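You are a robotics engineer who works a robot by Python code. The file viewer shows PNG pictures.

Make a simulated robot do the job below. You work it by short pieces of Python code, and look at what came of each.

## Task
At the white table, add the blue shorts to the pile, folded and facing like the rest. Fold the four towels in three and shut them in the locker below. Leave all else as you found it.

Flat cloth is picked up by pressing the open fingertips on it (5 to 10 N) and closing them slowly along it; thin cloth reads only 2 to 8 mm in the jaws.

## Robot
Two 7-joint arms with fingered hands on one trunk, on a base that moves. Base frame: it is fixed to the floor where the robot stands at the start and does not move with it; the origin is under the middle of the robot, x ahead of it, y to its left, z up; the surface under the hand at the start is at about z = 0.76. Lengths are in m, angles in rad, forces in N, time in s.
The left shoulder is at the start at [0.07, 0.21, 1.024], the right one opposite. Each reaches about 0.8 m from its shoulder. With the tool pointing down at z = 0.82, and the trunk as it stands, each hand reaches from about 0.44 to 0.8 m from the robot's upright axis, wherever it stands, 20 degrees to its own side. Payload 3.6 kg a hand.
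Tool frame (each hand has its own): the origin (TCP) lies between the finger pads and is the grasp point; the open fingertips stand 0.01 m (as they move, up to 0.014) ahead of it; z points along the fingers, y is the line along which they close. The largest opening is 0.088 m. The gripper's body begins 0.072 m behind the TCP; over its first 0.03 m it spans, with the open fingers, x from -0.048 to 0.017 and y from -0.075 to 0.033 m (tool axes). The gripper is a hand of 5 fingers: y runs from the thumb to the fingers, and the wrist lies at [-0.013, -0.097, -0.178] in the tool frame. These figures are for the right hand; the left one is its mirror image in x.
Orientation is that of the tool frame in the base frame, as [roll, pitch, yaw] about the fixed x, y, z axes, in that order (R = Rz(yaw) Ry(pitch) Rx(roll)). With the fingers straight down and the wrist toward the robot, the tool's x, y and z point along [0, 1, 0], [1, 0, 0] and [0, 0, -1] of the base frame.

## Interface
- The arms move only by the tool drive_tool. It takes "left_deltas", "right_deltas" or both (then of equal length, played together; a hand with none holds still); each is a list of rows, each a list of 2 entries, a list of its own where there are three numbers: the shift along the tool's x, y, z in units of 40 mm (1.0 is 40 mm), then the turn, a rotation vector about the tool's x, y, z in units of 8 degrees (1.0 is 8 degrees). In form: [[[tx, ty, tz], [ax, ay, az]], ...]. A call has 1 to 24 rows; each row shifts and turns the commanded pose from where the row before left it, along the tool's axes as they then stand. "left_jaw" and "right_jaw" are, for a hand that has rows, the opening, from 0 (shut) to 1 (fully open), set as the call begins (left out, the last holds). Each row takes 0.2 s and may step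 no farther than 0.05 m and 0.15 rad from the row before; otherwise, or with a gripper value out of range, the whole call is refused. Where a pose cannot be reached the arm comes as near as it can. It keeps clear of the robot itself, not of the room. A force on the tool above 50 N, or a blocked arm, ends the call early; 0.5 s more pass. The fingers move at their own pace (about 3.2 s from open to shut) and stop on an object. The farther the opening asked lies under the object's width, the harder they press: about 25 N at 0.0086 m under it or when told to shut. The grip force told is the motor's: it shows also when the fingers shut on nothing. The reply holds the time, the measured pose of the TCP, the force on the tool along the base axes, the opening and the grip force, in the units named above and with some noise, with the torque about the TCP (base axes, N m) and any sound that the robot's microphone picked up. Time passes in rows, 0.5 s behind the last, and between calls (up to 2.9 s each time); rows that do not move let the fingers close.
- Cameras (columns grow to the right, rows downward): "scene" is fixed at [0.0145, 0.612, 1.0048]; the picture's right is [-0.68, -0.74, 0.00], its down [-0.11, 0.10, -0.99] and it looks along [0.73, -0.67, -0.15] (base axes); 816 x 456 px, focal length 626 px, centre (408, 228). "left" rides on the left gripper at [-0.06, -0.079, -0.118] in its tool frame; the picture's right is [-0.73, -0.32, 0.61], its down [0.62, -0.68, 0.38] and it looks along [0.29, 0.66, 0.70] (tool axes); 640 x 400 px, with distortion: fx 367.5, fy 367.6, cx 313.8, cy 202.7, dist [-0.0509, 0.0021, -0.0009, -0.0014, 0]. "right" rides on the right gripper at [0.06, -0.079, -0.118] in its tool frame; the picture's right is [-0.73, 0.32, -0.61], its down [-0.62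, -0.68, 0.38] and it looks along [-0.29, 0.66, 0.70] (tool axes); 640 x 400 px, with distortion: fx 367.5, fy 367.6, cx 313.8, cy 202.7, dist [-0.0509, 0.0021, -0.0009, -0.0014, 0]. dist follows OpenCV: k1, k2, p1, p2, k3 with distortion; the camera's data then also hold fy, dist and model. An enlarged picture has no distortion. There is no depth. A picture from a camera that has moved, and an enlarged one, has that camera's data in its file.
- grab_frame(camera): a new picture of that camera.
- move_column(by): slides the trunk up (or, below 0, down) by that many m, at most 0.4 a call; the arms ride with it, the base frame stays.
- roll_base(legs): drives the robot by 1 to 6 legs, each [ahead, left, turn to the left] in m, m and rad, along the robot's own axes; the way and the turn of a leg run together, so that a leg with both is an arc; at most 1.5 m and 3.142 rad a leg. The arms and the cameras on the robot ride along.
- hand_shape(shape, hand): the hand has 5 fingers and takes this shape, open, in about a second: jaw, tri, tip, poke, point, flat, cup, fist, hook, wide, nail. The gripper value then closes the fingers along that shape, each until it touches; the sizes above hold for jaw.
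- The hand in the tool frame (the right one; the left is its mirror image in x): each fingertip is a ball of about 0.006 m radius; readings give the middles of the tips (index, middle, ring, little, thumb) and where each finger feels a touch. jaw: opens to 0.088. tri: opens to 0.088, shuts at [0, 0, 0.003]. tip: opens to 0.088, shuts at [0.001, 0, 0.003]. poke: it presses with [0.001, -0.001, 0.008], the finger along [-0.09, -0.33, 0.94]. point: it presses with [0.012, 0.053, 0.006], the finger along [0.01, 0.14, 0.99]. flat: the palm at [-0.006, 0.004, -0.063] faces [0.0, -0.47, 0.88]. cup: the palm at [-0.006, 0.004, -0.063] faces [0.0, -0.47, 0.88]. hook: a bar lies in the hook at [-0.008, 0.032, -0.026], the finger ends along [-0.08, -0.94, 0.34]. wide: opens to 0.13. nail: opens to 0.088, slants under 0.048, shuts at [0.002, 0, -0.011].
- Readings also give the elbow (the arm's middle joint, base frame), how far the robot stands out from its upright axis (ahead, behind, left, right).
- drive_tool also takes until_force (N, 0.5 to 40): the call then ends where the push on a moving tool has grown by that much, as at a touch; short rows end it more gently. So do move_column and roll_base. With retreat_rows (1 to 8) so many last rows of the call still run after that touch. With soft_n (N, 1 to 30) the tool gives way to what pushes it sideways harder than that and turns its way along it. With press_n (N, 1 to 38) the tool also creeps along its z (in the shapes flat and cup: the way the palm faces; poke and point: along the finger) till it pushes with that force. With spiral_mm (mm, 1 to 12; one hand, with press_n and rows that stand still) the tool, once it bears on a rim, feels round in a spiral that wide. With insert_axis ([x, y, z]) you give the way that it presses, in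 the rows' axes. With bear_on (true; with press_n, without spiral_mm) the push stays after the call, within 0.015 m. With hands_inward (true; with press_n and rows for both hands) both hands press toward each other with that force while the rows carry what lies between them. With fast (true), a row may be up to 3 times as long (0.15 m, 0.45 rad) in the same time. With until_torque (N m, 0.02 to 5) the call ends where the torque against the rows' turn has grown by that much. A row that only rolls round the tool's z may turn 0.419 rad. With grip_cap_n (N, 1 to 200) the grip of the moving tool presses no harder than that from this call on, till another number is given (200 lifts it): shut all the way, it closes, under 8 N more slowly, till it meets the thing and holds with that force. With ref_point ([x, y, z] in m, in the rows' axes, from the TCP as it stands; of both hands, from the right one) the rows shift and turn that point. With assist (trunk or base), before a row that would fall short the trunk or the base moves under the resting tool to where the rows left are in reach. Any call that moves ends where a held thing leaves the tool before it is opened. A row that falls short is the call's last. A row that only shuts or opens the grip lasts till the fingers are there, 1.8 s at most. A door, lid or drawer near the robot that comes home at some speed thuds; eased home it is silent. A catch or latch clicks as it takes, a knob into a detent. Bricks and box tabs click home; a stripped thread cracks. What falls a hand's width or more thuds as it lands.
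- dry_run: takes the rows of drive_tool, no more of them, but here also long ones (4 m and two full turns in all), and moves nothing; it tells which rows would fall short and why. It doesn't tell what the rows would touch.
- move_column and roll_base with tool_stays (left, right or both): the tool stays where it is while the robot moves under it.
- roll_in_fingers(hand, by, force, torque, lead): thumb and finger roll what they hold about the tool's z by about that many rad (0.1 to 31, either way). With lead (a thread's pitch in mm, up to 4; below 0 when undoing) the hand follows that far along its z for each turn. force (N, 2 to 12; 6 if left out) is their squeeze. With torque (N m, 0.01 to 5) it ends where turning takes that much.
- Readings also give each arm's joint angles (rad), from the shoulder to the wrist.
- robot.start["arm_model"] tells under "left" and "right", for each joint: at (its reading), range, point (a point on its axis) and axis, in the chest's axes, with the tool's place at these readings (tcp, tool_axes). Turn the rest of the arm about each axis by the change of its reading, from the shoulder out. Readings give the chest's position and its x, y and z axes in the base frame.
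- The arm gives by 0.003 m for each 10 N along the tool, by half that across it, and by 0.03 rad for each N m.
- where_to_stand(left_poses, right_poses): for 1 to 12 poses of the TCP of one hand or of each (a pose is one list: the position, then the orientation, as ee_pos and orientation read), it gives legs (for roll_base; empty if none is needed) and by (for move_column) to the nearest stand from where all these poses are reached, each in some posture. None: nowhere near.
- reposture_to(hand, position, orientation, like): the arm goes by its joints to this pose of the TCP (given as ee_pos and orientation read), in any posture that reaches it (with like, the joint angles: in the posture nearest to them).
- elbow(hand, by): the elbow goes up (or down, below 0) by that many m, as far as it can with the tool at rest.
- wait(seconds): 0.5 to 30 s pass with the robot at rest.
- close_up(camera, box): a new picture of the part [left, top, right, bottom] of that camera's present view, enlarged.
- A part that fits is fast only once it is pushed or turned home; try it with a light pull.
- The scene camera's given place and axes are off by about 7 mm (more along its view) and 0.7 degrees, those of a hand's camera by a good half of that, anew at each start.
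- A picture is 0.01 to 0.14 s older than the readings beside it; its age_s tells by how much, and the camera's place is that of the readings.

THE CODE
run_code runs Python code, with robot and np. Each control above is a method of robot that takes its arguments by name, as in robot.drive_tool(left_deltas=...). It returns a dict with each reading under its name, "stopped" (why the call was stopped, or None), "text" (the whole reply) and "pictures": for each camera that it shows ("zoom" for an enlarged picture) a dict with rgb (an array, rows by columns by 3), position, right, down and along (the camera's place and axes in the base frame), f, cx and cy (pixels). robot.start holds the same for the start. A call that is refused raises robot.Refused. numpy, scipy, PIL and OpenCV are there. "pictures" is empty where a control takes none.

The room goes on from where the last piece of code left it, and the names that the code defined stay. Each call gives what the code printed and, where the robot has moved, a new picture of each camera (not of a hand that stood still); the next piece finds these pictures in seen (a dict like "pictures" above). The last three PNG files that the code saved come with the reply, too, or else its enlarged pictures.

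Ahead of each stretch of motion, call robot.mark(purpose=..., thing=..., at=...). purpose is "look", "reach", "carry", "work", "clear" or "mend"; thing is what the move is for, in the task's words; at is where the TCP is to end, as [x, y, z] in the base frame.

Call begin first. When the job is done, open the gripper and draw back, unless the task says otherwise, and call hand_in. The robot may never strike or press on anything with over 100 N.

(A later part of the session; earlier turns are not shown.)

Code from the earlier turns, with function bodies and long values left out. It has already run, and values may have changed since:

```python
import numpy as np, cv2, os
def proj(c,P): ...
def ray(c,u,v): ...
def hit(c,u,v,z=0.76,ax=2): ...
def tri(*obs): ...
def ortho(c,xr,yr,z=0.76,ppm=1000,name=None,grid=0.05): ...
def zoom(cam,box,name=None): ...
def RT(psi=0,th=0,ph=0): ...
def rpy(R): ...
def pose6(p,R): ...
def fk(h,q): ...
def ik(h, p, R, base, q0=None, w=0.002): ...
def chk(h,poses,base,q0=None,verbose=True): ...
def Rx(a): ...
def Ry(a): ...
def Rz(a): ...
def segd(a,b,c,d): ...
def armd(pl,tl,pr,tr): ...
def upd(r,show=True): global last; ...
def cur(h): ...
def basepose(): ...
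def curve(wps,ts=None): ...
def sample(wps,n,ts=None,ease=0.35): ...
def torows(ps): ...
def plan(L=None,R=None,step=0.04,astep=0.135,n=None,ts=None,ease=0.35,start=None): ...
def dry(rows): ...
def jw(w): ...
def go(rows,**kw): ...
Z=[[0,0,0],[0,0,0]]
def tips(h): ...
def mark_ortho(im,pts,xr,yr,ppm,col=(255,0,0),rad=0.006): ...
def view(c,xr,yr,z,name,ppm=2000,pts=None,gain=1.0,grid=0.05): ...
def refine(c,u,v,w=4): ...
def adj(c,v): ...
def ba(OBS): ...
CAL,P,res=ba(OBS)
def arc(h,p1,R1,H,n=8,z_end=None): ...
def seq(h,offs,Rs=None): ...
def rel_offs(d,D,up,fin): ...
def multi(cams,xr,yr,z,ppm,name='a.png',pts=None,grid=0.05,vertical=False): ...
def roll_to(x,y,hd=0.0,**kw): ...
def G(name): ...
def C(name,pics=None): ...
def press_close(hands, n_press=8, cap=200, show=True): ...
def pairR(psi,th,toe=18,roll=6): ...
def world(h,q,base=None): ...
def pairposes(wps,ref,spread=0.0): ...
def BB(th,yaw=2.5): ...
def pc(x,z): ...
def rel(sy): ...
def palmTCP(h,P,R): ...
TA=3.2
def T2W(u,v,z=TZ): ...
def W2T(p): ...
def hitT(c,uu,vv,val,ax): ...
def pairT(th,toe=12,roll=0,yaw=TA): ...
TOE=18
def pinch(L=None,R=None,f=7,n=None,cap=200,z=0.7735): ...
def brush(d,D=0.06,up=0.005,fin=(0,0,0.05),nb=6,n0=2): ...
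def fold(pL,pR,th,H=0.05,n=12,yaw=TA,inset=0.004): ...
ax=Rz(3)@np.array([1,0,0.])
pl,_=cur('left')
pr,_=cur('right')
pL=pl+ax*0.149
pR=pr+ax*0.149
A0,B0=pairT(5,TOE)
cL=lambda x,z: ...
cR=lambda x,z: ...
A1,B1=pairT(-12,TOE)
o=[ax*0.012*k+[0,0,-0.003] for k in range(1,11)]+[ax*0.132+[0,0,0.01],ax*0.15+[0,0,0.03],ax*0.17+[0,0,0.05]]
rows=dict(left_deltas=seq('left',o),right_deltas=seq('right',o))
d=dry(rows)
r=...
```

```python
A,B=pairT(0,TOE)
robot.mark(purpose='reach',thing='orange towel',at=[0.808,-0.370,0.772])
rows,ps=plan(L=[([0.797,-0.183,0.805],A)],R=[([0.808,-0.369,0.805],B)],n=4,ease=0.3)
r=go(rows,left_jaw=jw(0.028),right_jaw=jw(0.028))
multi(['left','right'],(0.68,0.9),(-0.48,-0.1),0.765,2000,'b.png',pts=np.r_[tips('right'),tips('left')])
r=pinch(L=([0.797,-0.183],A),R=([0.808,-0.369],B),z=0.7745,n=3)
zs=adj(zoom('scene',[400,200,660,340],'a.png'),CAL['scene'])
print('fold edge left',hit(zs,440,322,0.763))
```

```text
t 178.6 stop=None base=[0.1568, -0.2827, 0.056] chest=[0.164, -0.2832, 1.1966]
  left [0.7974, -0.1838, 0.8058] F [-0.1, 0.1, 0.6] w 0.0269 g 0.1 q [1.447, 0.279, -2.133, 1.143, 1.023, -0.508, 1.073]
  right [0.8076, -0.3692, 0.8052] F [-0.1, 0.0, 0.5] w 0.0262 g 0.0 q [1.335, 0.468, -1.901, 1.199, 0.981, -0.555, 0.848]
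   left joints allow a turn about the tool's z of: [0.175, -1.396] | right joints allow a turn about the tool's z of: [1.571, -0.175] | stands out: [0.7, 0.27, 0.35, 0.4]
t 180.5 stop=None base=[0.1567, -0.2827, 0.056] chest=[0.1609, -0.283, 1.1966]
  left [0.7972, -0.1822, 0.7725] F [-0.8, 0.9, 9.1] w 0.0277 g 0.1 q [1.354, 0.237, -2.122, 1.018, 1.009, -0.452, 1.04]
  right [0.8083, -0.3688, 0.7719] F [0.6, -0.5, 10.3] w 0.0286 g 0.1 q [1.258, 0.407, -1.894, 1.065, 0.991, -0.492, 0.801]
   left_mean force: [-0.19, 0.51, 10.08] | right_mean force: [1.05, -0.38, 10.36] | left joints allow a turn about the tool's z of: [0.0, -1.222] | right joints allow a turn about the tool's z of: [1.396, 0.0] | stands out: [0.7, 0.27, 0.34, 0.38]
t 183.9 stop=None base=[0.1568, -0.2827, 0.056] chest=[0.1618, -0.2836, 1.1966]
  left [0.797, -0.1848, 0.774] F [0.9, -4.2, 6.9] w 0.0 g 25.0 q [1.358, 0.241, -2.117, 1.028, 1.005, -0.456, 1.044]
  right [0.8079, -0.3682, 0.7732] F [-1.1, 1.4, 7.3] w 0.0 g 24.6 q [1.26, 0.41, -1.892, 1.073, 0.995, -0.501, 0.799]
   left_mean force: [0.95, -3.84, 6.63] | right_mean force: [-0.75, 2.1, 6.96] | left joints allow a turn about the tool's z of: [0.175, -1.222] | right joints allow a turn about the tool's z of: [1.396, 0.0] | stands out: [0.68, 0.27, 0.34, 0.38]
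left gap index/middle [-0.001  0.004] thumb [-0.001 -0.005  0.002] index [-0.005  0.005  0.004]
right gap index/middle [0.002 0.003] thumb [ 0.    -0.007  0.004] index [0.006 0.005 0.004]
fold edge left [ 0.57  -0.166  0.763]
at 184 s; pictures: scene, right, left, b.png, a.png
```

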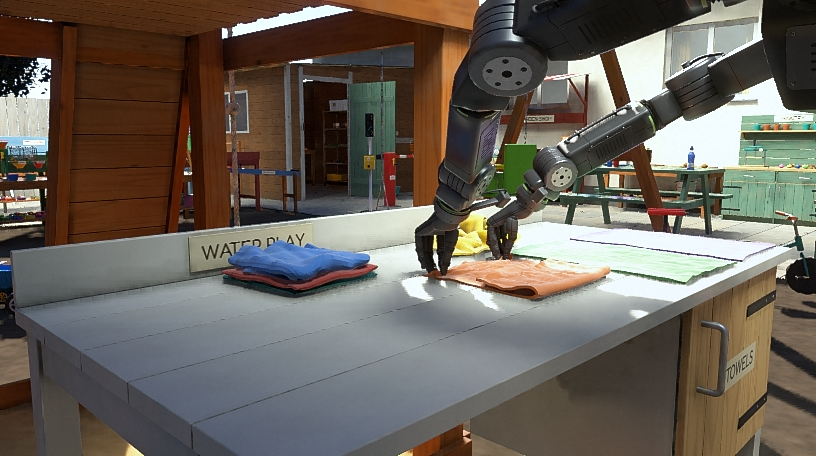

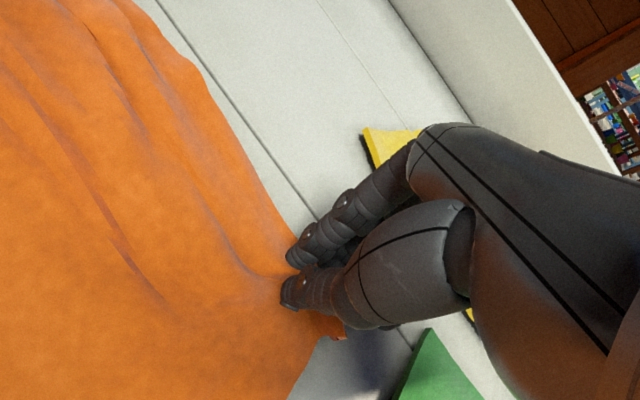

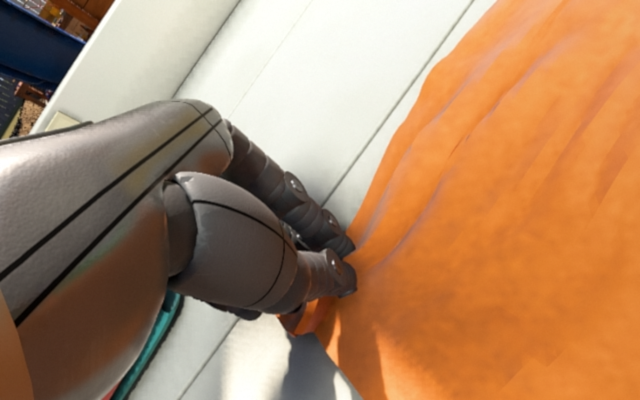

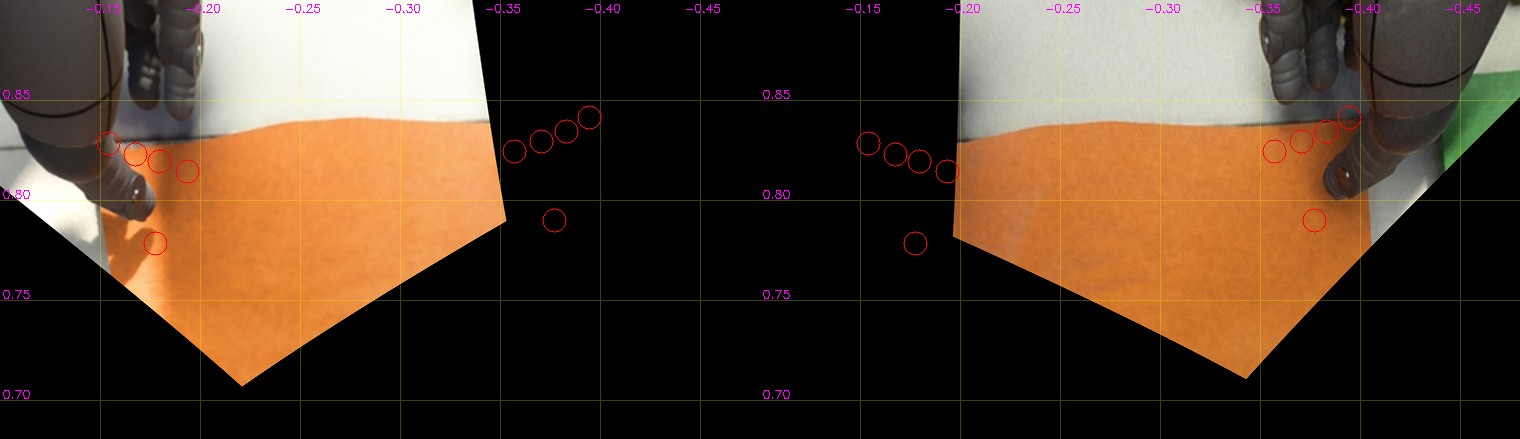

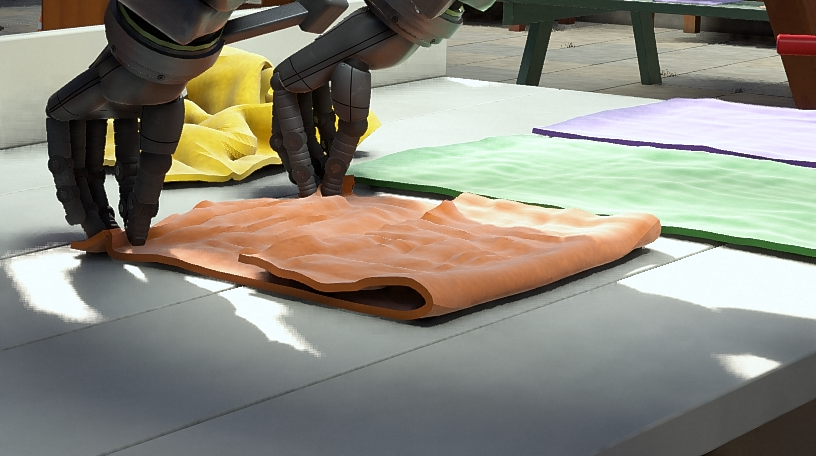

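```python
def sweep(d,z,th0,th1,D=0.09,nb=8,fin=(0,0,0.05),yaw=TA,n0=2):
    rows={}
    for h,i in (('left',0),('right',1)):
        p,R=cur(h); offs=[];Rs=[]
        N=n0+nb
        for k in range(1,N+1):
            s=max(0,k-n0)/nb
            offs.append(np.array(d)*D*s+[0,0,(z-p[2])*min(1,k/(n0+1))]); Rs.append(pairT(th0+(th1-th0)*min(1,k/(n0+2)),TOE,0,yaw)[i])
        e=offs[-1]
        for k in range(1,4): offs.append(e+np.array(fin)*[k/3,k/3,(k/3)**1.3]); Rs.append(Rs[-1])
        rows[h+'_deltas']=seq(h,offs,Rs)
    return rows
pl,_=cur('left'); pr,_=cur('right')
pL=pl-ax*0.166; pR=pr-ax*0.166; pL[2]=pR[2]=0.801
robot.mark(purpose='work',thing='orange towel',at=list(map(float,pR)))
r=fold(pL,pR,12,H=0.055,inset=0.003)
if r and r['stopped'] is None:
    print(r['left_elbow'],r['right_elbow'])
    zs=adj(zoom('scene',[450,220,650,320],'a.png'),CAL['scene'])
    rows=sweep(-ax,0.792,12,-8,D=0.085,fin=(-0.015,0,0.05)); d=dry(rows)
    if 'every row is in reach' in d['text']:
        r=go(rows,left_jaw=jw(0.016),right_jaw=jw(0.016))
        zs=adj(zoom('scene',[450,220,650,320],'b.png'),CAL['scene'])
        multi(['left','right'],(0.5,0.8),(-0.48,-0.1),0.775,1900,'c.png')
```

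```text
t 187.6 stop=None base=[0.1567, -0.2827, 0.056] chest=[0.1628, -0.2832, 1.1952]
  left [0.6321, -0.1954, 0.7981] F [0.8, -0.8, 0.9] w 0.0 g 24.7 q [1.272, 0.572, -2.059, 1.946, 0.086, -1.086, 1.709]
  right [0.6423, -0.3751, 0.7984] F [0.3, 0.9, 1.3] w 0.0 g 25.5 q [1.065, 0.808, -1.81, 1.995, 0.035, -0.984, 1.47]
   left joints allow a turn about the tool's z of: [5.934, -0.349] | right joints allow a turn about the tool's z of: [0.524, -1.222] | stands out: [0.51, 0.27, 0.43, 0.48]
[0.466, 0.089, 1.102] [0.451, -0.68, 1.077]
dry 13 every row is in reach
left fingertips at the last pose, as now bent (base frame): [[0.535, -0.206, 0.837], [0.537, -0.19, 0.837], [0.536, -0.176, 0.841], [0.542, -0.165, 0.85], [0.527, -0.198, 0.839]]
right fingertips at the last pose, as now bent (base frame): [[0.545, -0.373, 0.836], [0.549, -0.387, 0.836], [0.55, -0.401, 0.841], [0.557, -0.413, 0.85], [0.535, -0.382, 0.839]]
t 190.7 stop=None base=[0.1567, -0.2827, 0.056] chest=[0.1622, -0.2832, 1.1956]
  left [0.5317, -0.1995, 0.8418] F [-0.2, 0.4, 0.0] w 0.0187 g 0.0 q [1.438, 0.641, -2.075, 2.253, 0.532, -1.147, 1.66]
  right [0.5425, -0.3794, 0.8413] F [0.4, 0.4, -0.8] w 0.0164 g 0.1 q [1.239, 0.906, -1.868, 2.3, 0.513, -1.119, 1.377]
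   left joints allow a turn about the tool's z of: [0.873, -1.92] | right joints allow a turn about the tool's z of: [0.349, -0.698] | stands out: [0.43, 0.27, 0.45, 0.5]
at 191 s; pictures: scene, right, left, a.png, b.png, c.png
```

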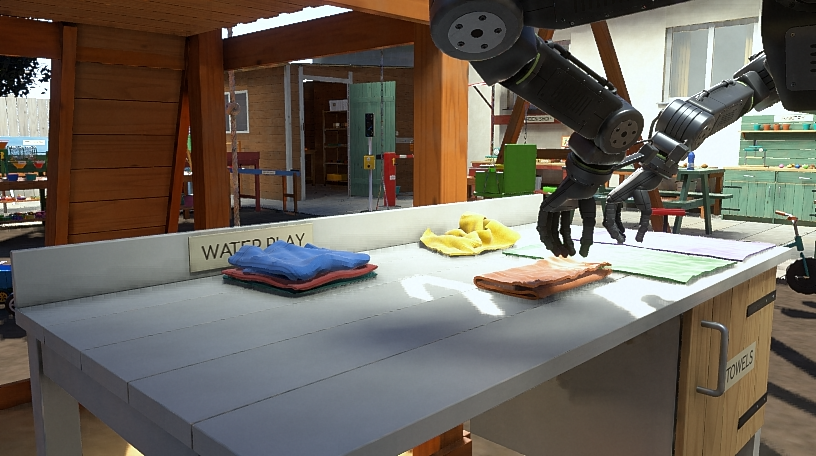

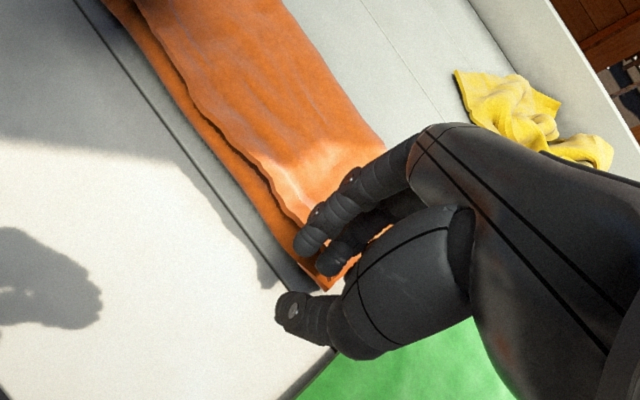

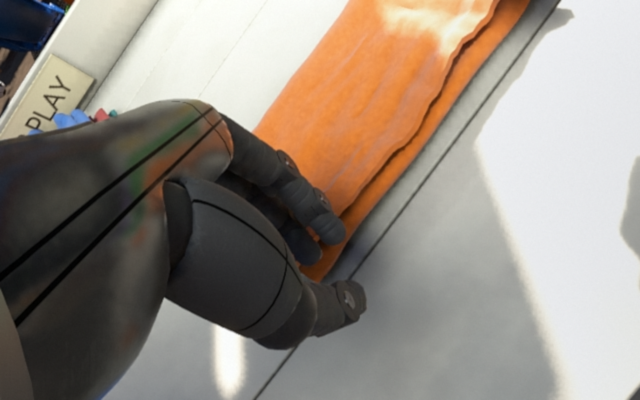

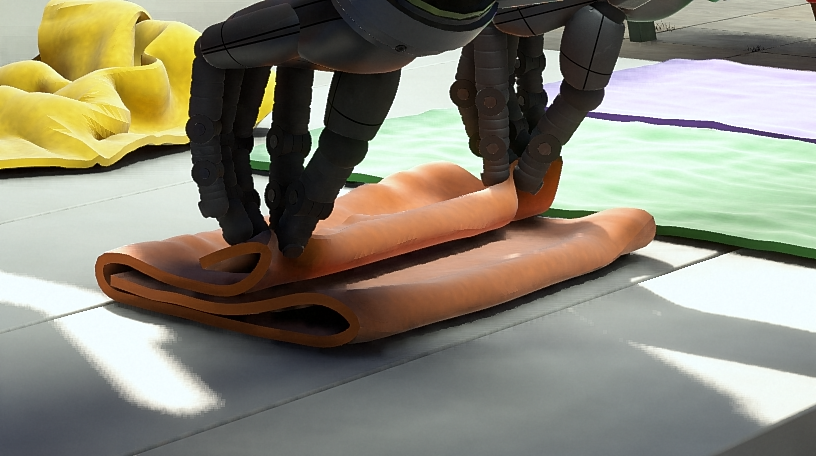

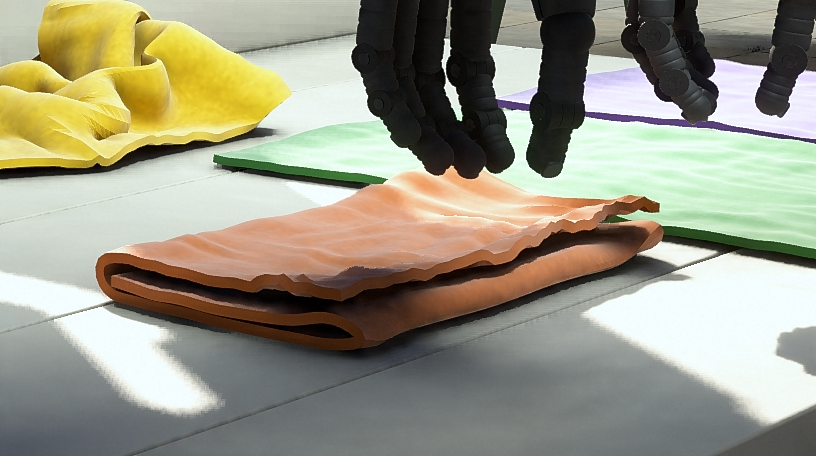

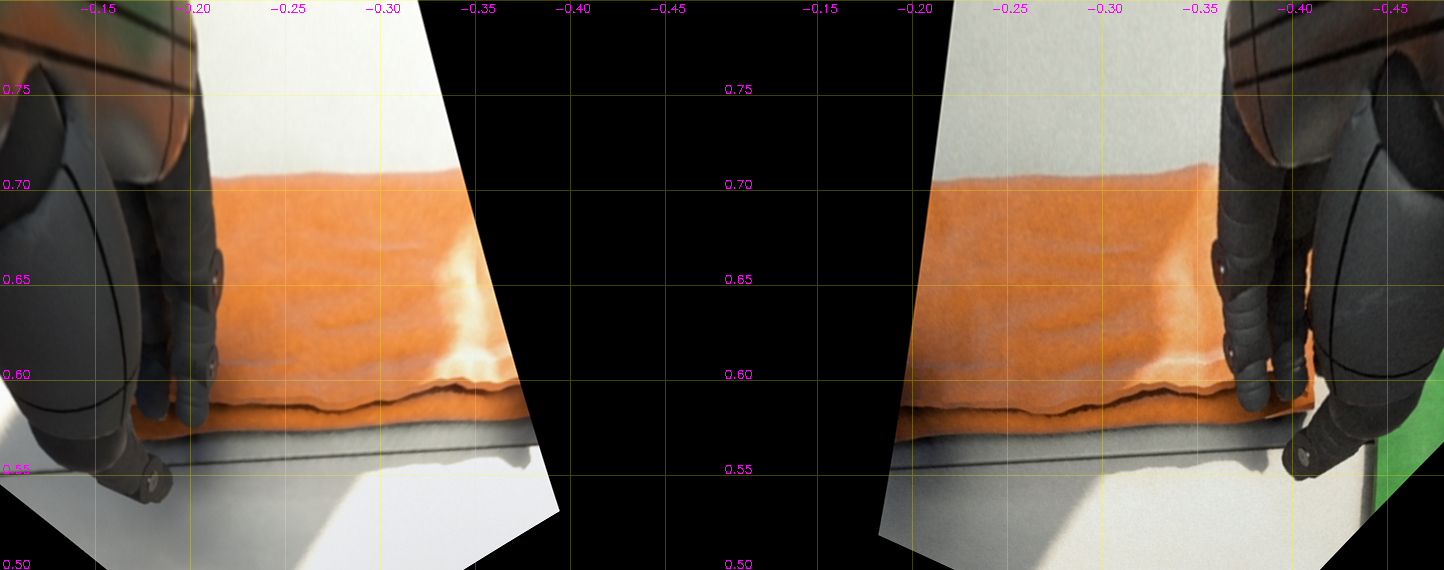

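```python
robot.mark(purpose='reach',thing='green towel',at=[0.508,-0.668,0.815])
r=roll_to(0.172,-0.578,np.radians(2.5))
SG={h:G(h) for h in ('left','right')}
multi([SG['left'],SG['right']],(0.42,1.1),(-0.78,-0.35),0.765,1300,'b.png')
A,B=pairT(0,TOE,0,2)
rows,ps=plan(L=[([0.503,-0.476,0.812],A)],R=[([0.511,-0.668,0.812],B)],n=4,ease=0.4)
d=dry(rows)
if 'every row is in reach' in d['text']:
    r=go(rows,left_jaw=jw(0.028),right_jaw=jw(0.028))
    multi(['left','right'],(0.42,0.64),(-0.76,-0.38),0.765,2000,'a.png',pts=np.r_[tips('right'),tips('left')])
```

```text
t 192.9 stop=None base=[0.1722, -0.5771, 0.044] chest=[0.1758, -0.574, 1.1958]
  left [0.5462, -0.4938, 0.8414] F [-0.2, -0.2, 0.7] w 0.0187 g 0.1 q [1.438, 0.641, -2.075, 2.253, 0.532, -1.147, 1.658]
  right [0.5548, -0.6742, 0.8416] F [0.5, -0.2, -0.4] w 0.0164 g 0.0 q [1.239, 0.904, -1.868, 2.302, 0.517, -1.122, 1.375]
   stands out: [0.43, 0.27, 0.45, 0.5]
dry 4 every row is in reach
left fingertips at the last pose, as now bent (base frame): [[0.515, -0.486, 0.809], [0.519, -0.473, 0.809], [0.523, -0.458, 0.812], [0.528, -0.448, 0.823], [0.488, -0.474, 0.81]]
right fingertips at the last pose, as now bent (base frame): [[0.522, -0.66, 0.809], [0.527, -0.673, 0.809], [0.532, -0.686, 0.812], [0.538, -0.698, 0.822], [0.497, -0.675, 0.81]]
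t 194.2 stop=None base=[0.1722, -0.5774, 0.044] chest=[0.1753, -0.5763, 1.1959]
  left [0.503, -0.4776, 0.8125] F [-0.1, 0.3, 0.4] w 0.0294 g 0.1 q [1.285, 0.689, -2.19, 2.361, 0.122, -1.292, 1.777]
  right [0.5111, -0.6698, 0.812] F [0.4, -0.2, 0.4] w 0.0275 g 0.1 q [1.031, 0.878, -1.929, 2.384, 0.084, -1.272, 1.548]
   left joints allow a turn about the tool's z of: [1.047, -0.175] | right joints allow a turn about the tool's z of: [0.175, -1.222] | stands out: [0.39, 0.27, 0.46, 0.5]
at 194 s; pictures: scene, right, left, b.png, a.png
```

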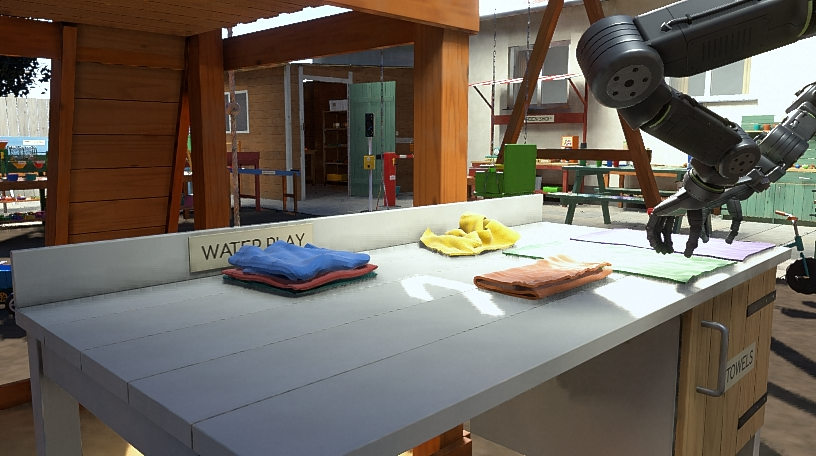

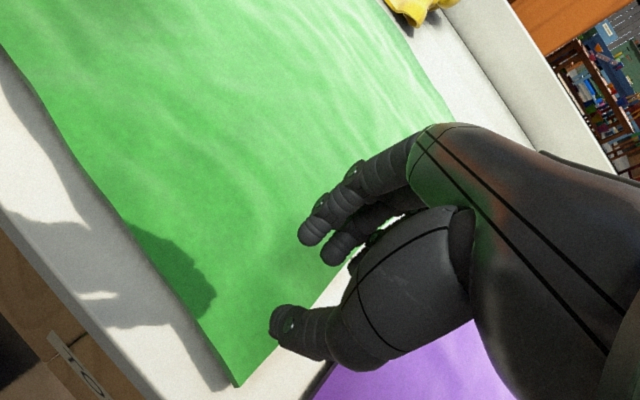

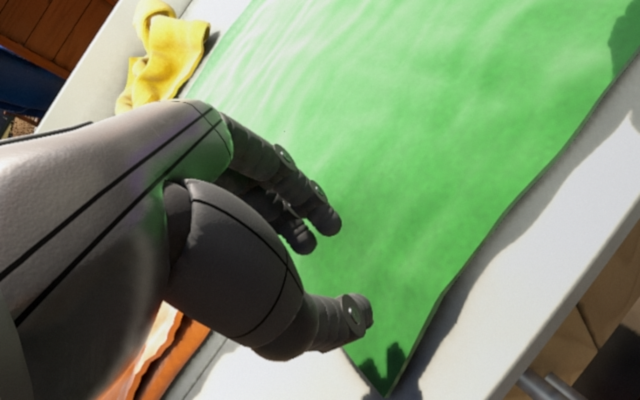

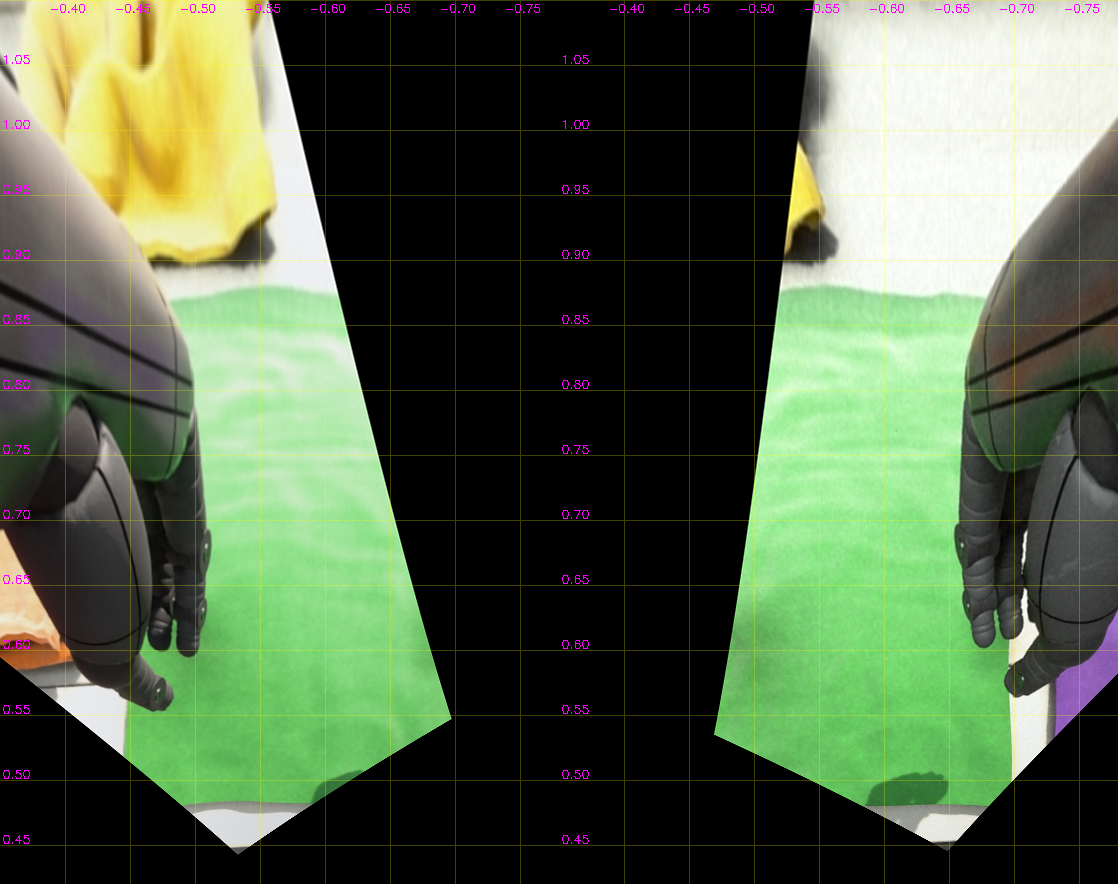

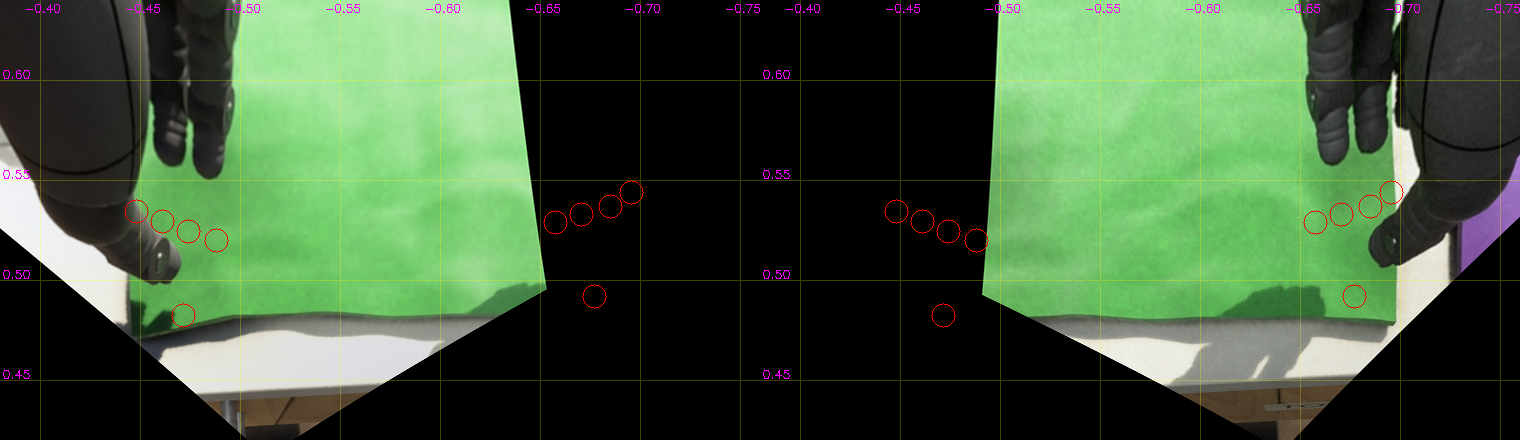

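```python
def sweep(d,z,th0,th1,D=0.09,nb=8,fin=(0,0,0.05),yaw=TA,n0=2,inw=0.0):
    rows={}; lat=Rz(yaw)@np.array([0,1.,0])
    for h,i,sg in (('left',0,-1),('right',1,1)):
        p,R=cur(h); offs=[];Rs=[]
        for k in range(1,n0+nb+1):
            s=max(0,k-n0)/nb
            offs.append(np.array(d)*D*s+lat*sg*inw*s+[0,0,(z-p[2])*min(1,k/(n0+1))]); Rs.append(pairT(th0+(th1-th0)*min(1,k/(n0+2)),TOE,0,yaw)[i])
        e=offs[-1]
        for k in range(1,4): offs.append(e+np.array(fin)*[k/3,k/3,(k/3)**1.3]); Rs.append(Rs[-1])
        rows[h+'_deltas']=seq(h,offs,Rs)
    return rows
def near_fold(xyL,xyR,yaw,name,travel=0.149,box=None):
    ax=Rz(yaw)@np.array([1,0,0.]); A,B=pairT(0,TOE,0,yaw)
    robot.mark(purpose='reach',thing=name,at=[float(xyR[0]),float(xyR[1]),0.772])
    r=pinch(L=(xyL,A),R=(xyR,B),z=0.7745)
    if r is None or r['stopped'] or min(r['left_grasp_force'],r['right_grasp_force'])<15: print('NO HOLD'); return
    pl,_=cur('left'); pr,_=cur('right')
    pL=pl+ax*travel; pR=pr+ax*travel; pL[2]=pR[2]=0.795
    robot.mark(purpose='work',thing=name,at=list(map(float,pR)))
    r=fold(pL,pR,-12,yaw=yaw,inset=0.003)
    if r is None or r['stopped']: return
    if box: zoom('scene',box,'a.png')
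    rows=sweep(ax,0.785,-12,8,D=0.09,fin=(ax*0.03+[0,0,0.05]),yaw=yaw,inw=0.015); d=robot.dry_run(**rows)
    if 'every row is in reach' not in d['text']: print(d['text']); return
    r=go(rows,left_jaw=jw(0.016),right_jaw=jw(0.016))
    if box: zoom('scene',box,'b.png')
    return r
r=near_fold([0.507,-0.478],[0.509,-0.667],1.3,'green towel',box=[490,200,710,300])
multi(['left','right'],(0.55,0.95),(-0.76,-0.38),0.766,1800,'c.png')
```

```text
t 196.3 stop=None base=[0.1722, -0.5774, 0.044] chest=[0.1745, -0.5768, 1.1959]
  left [0.5075, -0.4788, 0.7713] F [1.7, -0.5, 7.5] w 0.0229 g 2.4 q [1.189, 0.663, -2.196, 2.229, 0.035, -1.215, 1.785]
  right [0.509, -0.6668, 0.7718] F [1.2, -1.3, 11.6] w 0.0271 g 0.0 q [0.934, 0.834, -1.934, 2.265, -0.014, -1.218, 1.581]
   left_mean force: [1.0, 0.27, 9.35] | right_mean force: [0.92, -1.28, 13.03] | left joints allow a turn about the tool's z of: [1.222, -0.175] | right joints allow a turn about the tool's z of: [0.175, -1.222] | stands out: [0.39, 0.27, 0.46, 0.49]
t 199.5 stop=None base=[0.1722, -0.5774, 0.044] chest=[0.1738, -0.5768, 1.196]
  left [0.5065, -0.48, 0.7721] F [-0.8, -3.4, 7.2] w 0.004 g 25.1 q [1.189, 0.663, -2.194, 2.229, 0.038, -1.213, 1.784]
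  right [0.5084, -0.6659, 0.7728] F [0.4, 1.8, 7.6] w 0.0 g 25.3 q [0.93, 0.834, -1.93, 2.267, -0.014, -1.22, 1.581]
   left_mean force: [-0.9, -3.56, 7.9] | right_mean force: [-0.52, 2.27, 6.6] | left joints allow a turn about the tool's z of: [1.222, -0.175] | right joints allow a turn about the tool's z of: [0.175, -1.222] | stands out: [0.38, 0.27, 0.46, 0.49]
left gap index/middle [-0.001  0.001] thumb [-0.002  0.    -0.001] index [-0.006  0.009  0.004]
right gap index/middle [0.003 0.003] thumb [-0.001 -0.008  0.004] index [0.005 0.005 0.004]
t 202.5 stop=None base=[0.1722, -0.5774, 0.044] chest=[0.1767, -0.5766, 1.1967]
  left [0.6561, -0.4774, 0.7928] F [-1.0, -0.5, 0.5] w 0.0038 g 25.4 q [1.447, 0.536, -2.103, 1.733, 0.848, -0.757, 1.297]
  right [0.6582, -0.6601, 0.7922] F [0.4, 0.9, -0.8] w 0.0 g 25.0 q [1.215, 0.696, -1.799, 1.785, 0.784, -0.906, 1.122]
   left joints allow a turn about the tool's z of: [0.349, -1.92] | right joints allow a turn about the tool's z of: [1.92, -0.524] | stands out: [0.54, 0.27, 0.42, 0.46]
t 205.7 stop=None base=[0.1722, -0.5774, 0.044] chest=[0.1773, -0.5764, 1.1951]
  left [0.7768, -0.4894, 0.8343] F [0.5, -0.4, 0.3] w 0.0168 g 0.0 q [1.461, 0.433, -2.051, 1.497, 0.557, -0.684, 1.408]
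  right [0.7776, -0.6425, 0.8343] F [0.0, 0.2, 0.5] w 0.017 g 0.1 q [1.265, 0.579, -1.763, 1.566, 0.506, -0.801, 1.203]
   left joints allow a turn about the tool's z of: [0.524, -1.92] | right joints allow a turn about the tool's z of: [1.92, -0.524] | stands out: [0.65, 0.27, 0.39, 0.42]
at 206 s; pictures: scene, right, left, a.png, b.png, c.png
```

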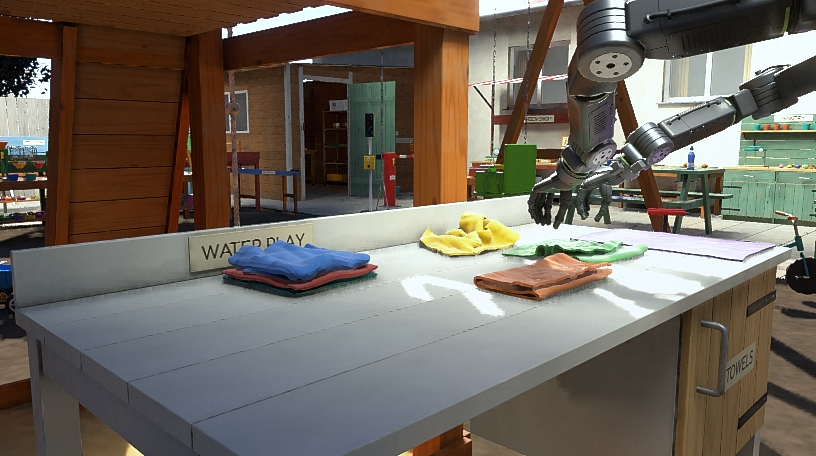

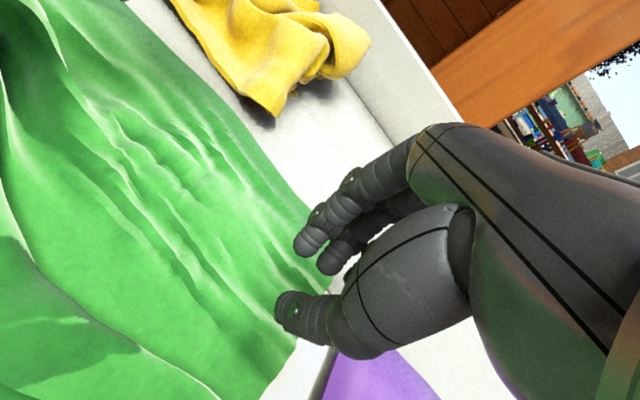

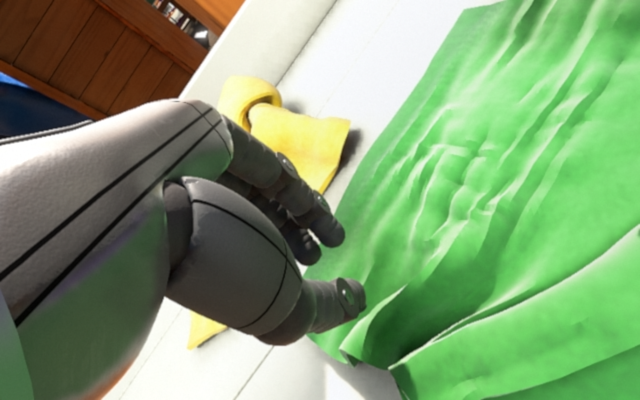

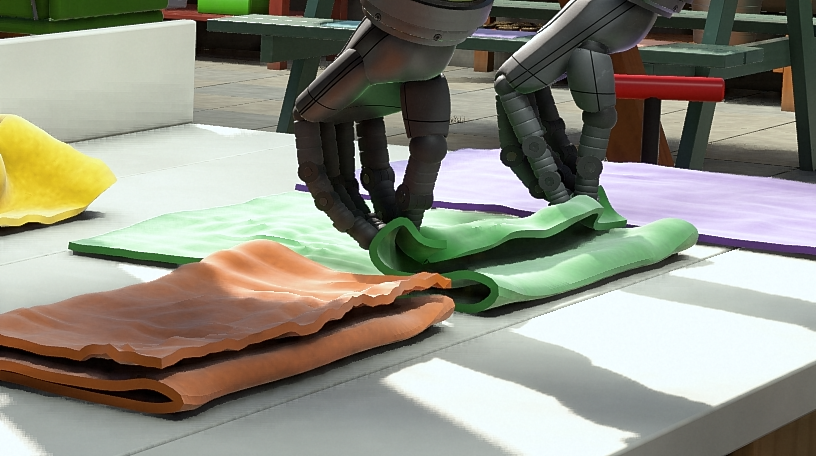

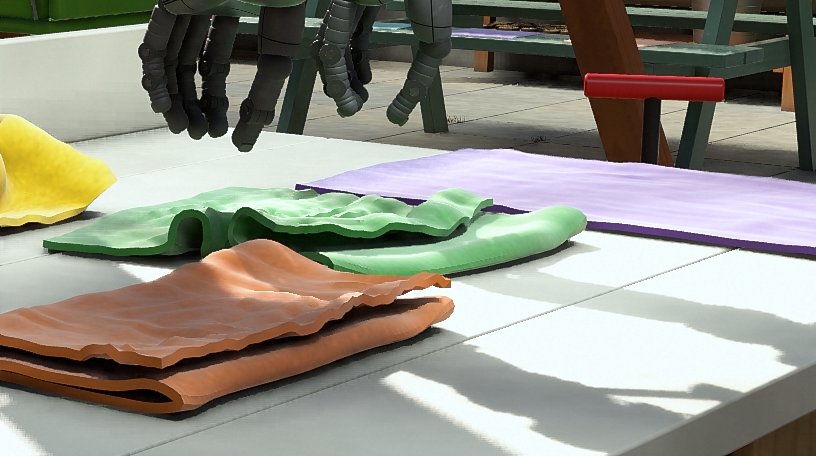

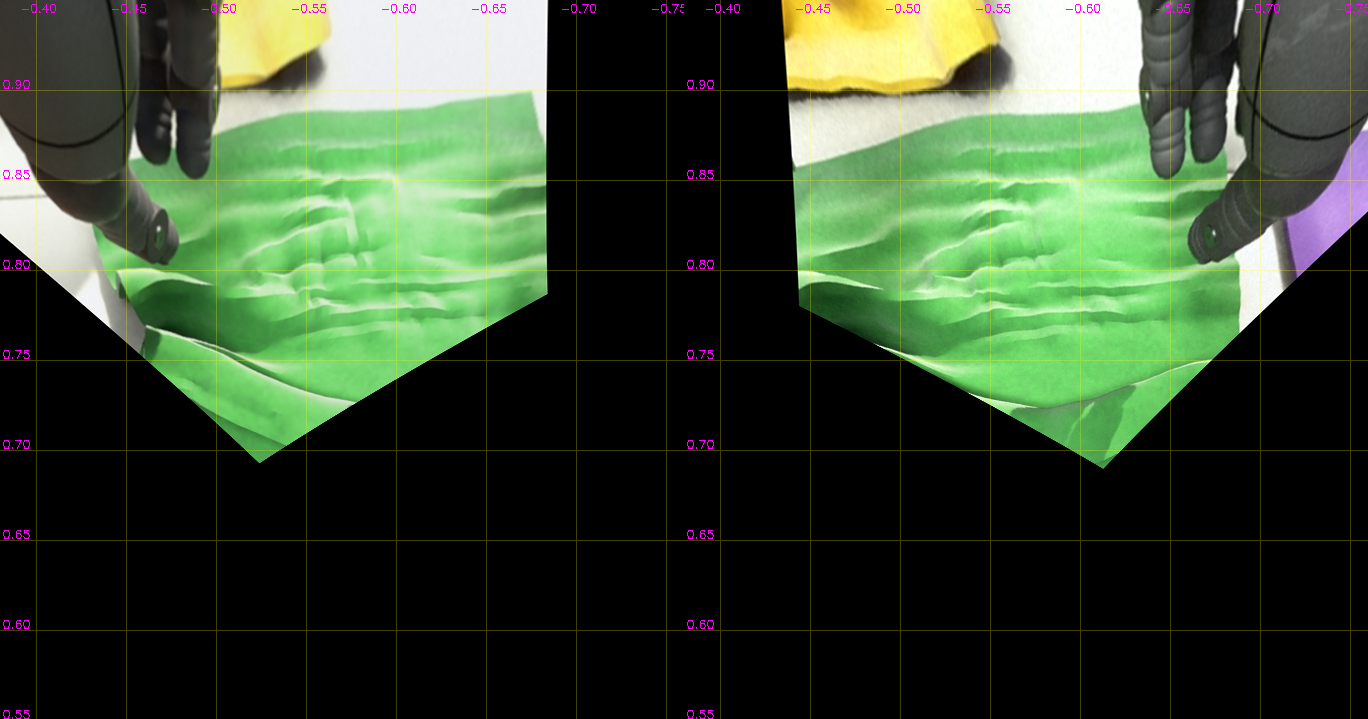

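```python
A,B=pairT(0,TOE,0,1.3)
robot.mark(purpose='mend',thing='green towel',at=[0.665,-0.65,0.83])
rows,ps=plan(L=[([0.655,-0.49,0.835],A)],R=[([0.658,-0.655,0.835],B)],n=6,ease=0.6)
r=go(rows,left_jaw=jw(0.013),right_jaw=jw(0.013))
GL,GR=G('left'),G('right')
multi([GL,GR],(0.58,0.95),(-0.76,-0.38),0.775,1900,'a.png',pts=np.r_[tips('right'),tips('left')])
zs=adj(zoom('scene',[495,225,655,285],'b.png'),CAL['scene'])
```

```text
t 207.6 stop=None base=[0.1722, -0.5774, 0.044] chest=[0.1766, -0.5765, 1.1954]
  left [0.6551, -0.4903, 0.8342] F [-0.1, 0.6, 0.3] w 0.0132 g 0.1 q [1.471, 0.579, -2.072, 1.941, 0.515, -0.934, 1.532]
  right [0.6579, -0.6554, 0.835] F [0.3, 0.4, 0.4] w 0.013 g 0.2 q [1.222, 0.764, -1.775, 1.998, 0.48, -1.021, 1.309]
   left joints allow a turn about the tool's z of: [0.698, -2.269] | right joints allow a turn about the tool's z of: [2.094, -0.698] | stands out: [0.54, 0.27, 0.43, 0.47]
at 208 s; pictures: scene, right, left, a.png, b.png
```

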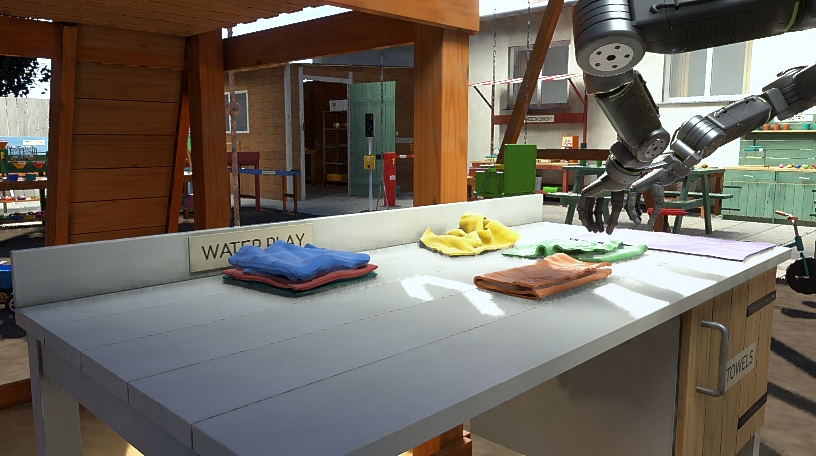

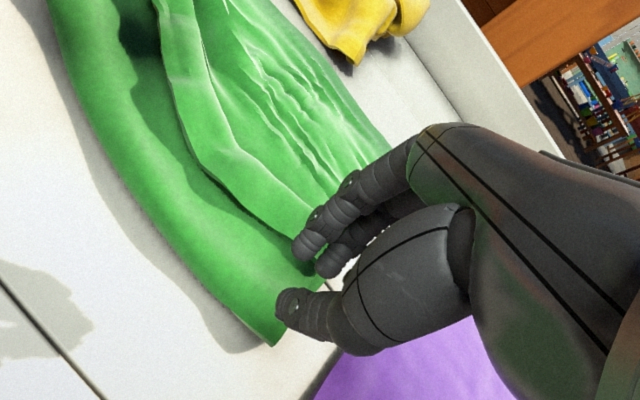

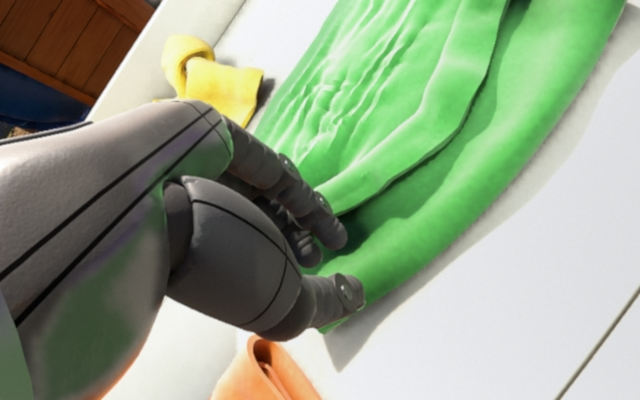

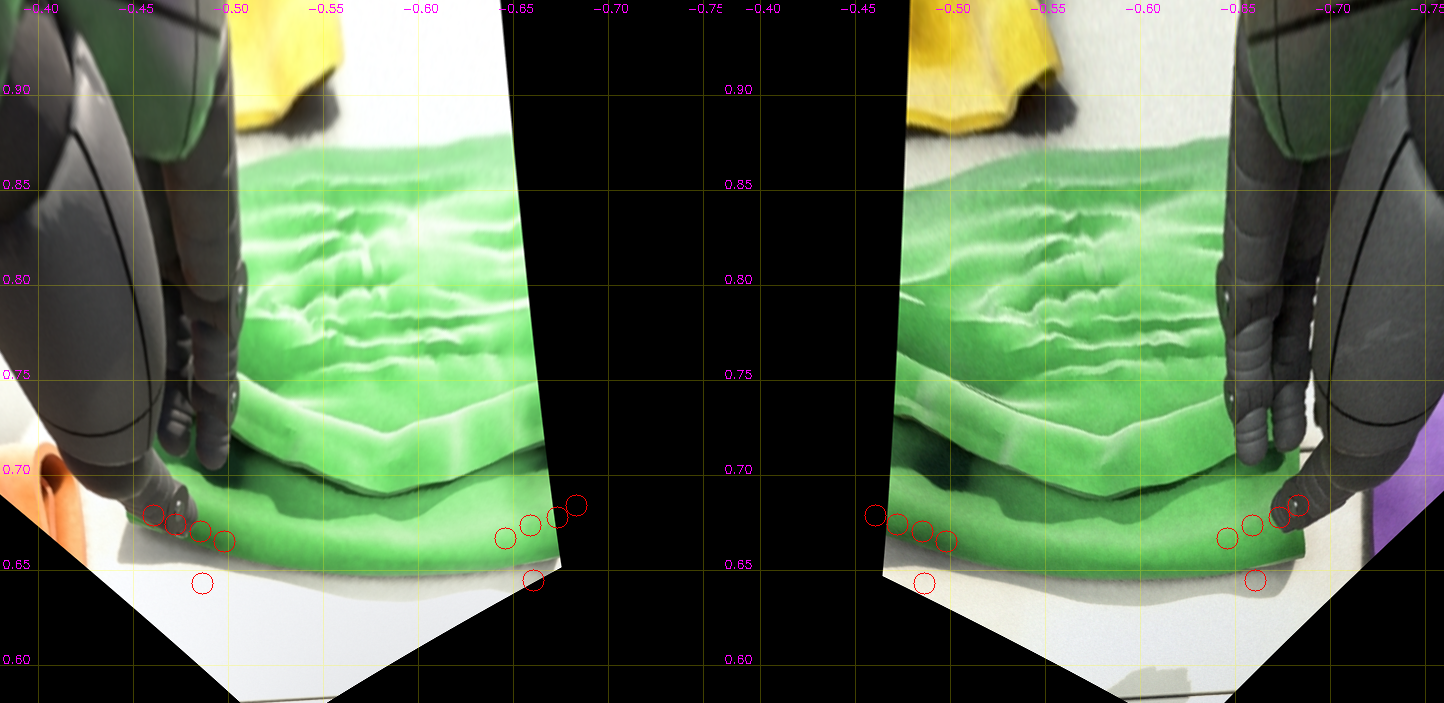

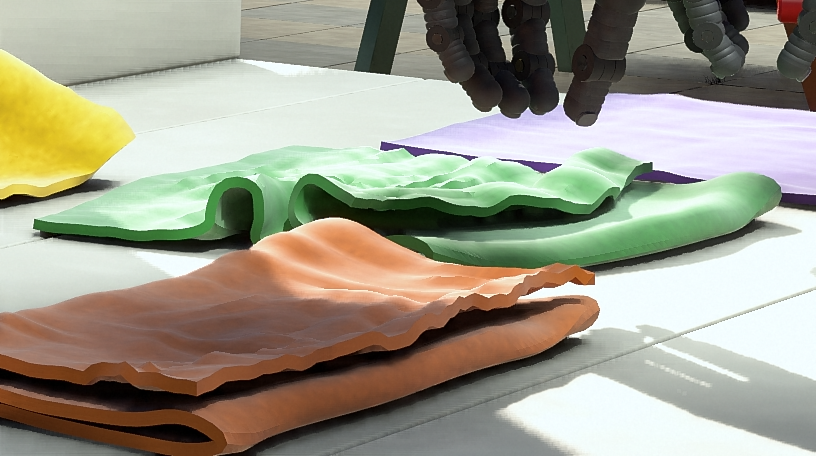

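```python
ax=Rz(1.3)@np.array([1,0,0.])
robot.mark(purpose='mend',thing='green towel',at=[0.575,-0.659,0.774])
rows,ps=plan(L=[([0.682,-0.485,0.80],A),([0.686,-0.484,0.777],A)],R=[([0.669,-0.657,0.80],B),([0.672,-0.657,0.777],B)],n=5,ease=0.2)
r=go({k:v+[Z]*3 for k,v in rows.items()},press_n=3)
pl,_=cur('left'); pr,_=cur('right')
rows,ps=plan(L=[(pl-ax*0.115+[0,0.003,0],A)],R=[(pr-ax*0.10+[0,-0.003,0],B)],n=10,ease=0.4)
r=go(rows,press_n=3)
GL,GR=G('left'),G('right')
multi([GL,GR],(0.52,0.92),(-0.76,-0.38),0.77,1900,'a.png',pts=np.r_[tips('right'),tips('left')])
zs=adj(zoom('scene',[495,215,695,300],'b.png'),CAL['scene'])
```

```text
t 209.6 stop=None base=[0.1722, -0.5774, 0.044] chest=[0.1763, -0.5765, 1.1954]
  left [0.6855, -0.4845, 0.7799] F [-0.2, -0.1, 0.6] w 0.0132 g 0.1 q [1.349, 0.52, -2.065, 1.698, 0.475, -0.787, 1.491]
  right [0.6727, -0.6564, 0.7753] F [-0.4, -0.7, 3.4] w 0.0134 g 0.0 q [1.103, 0.696, -1.777, 1.803, 0.386, -0.897, 1.311]
   left_mean force: [0.03, 0.01, 0.35] | right_mean force: [-0.19, -0.15, 3.53] | left joints allow a turn about the tool's z of: [0.698, -2.094] | right joints allow a turn about the tool's z of: [2.443, -0.698] | stands out: [0.56, 0.27, 0.42, 0.45]
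t 212.3 stop=None base=[0.1722, -0.5774, 0.044] chest=[0.1758, -0.5765, 1.1954]
  left [0.5706, -0.4828, 0.7767] F [1.1, 0.1, 2.4] w 0.0115 g 0.1 q [1.204, 0.663, -2.051, 2.08, 0.199, -1.077, 1.63]
  right [0.573, -0.6621, 0.7753] F [1.1, 0.2, 3.5] w 0.0132 g 0.1 q [0.953, 0.813, -1.78, 2.121, 0.166, -1.101, 1.433]
   left joints allow a turn about the tool's z of: [1.047, -0.349] | right joints allow a turn about the tool's z of: [0.349, -1.047] | stands out: [0.45, 0.27, 0.45, 0.48]
at 212 s; pictures: scene, right, left, a.png, b.png
```

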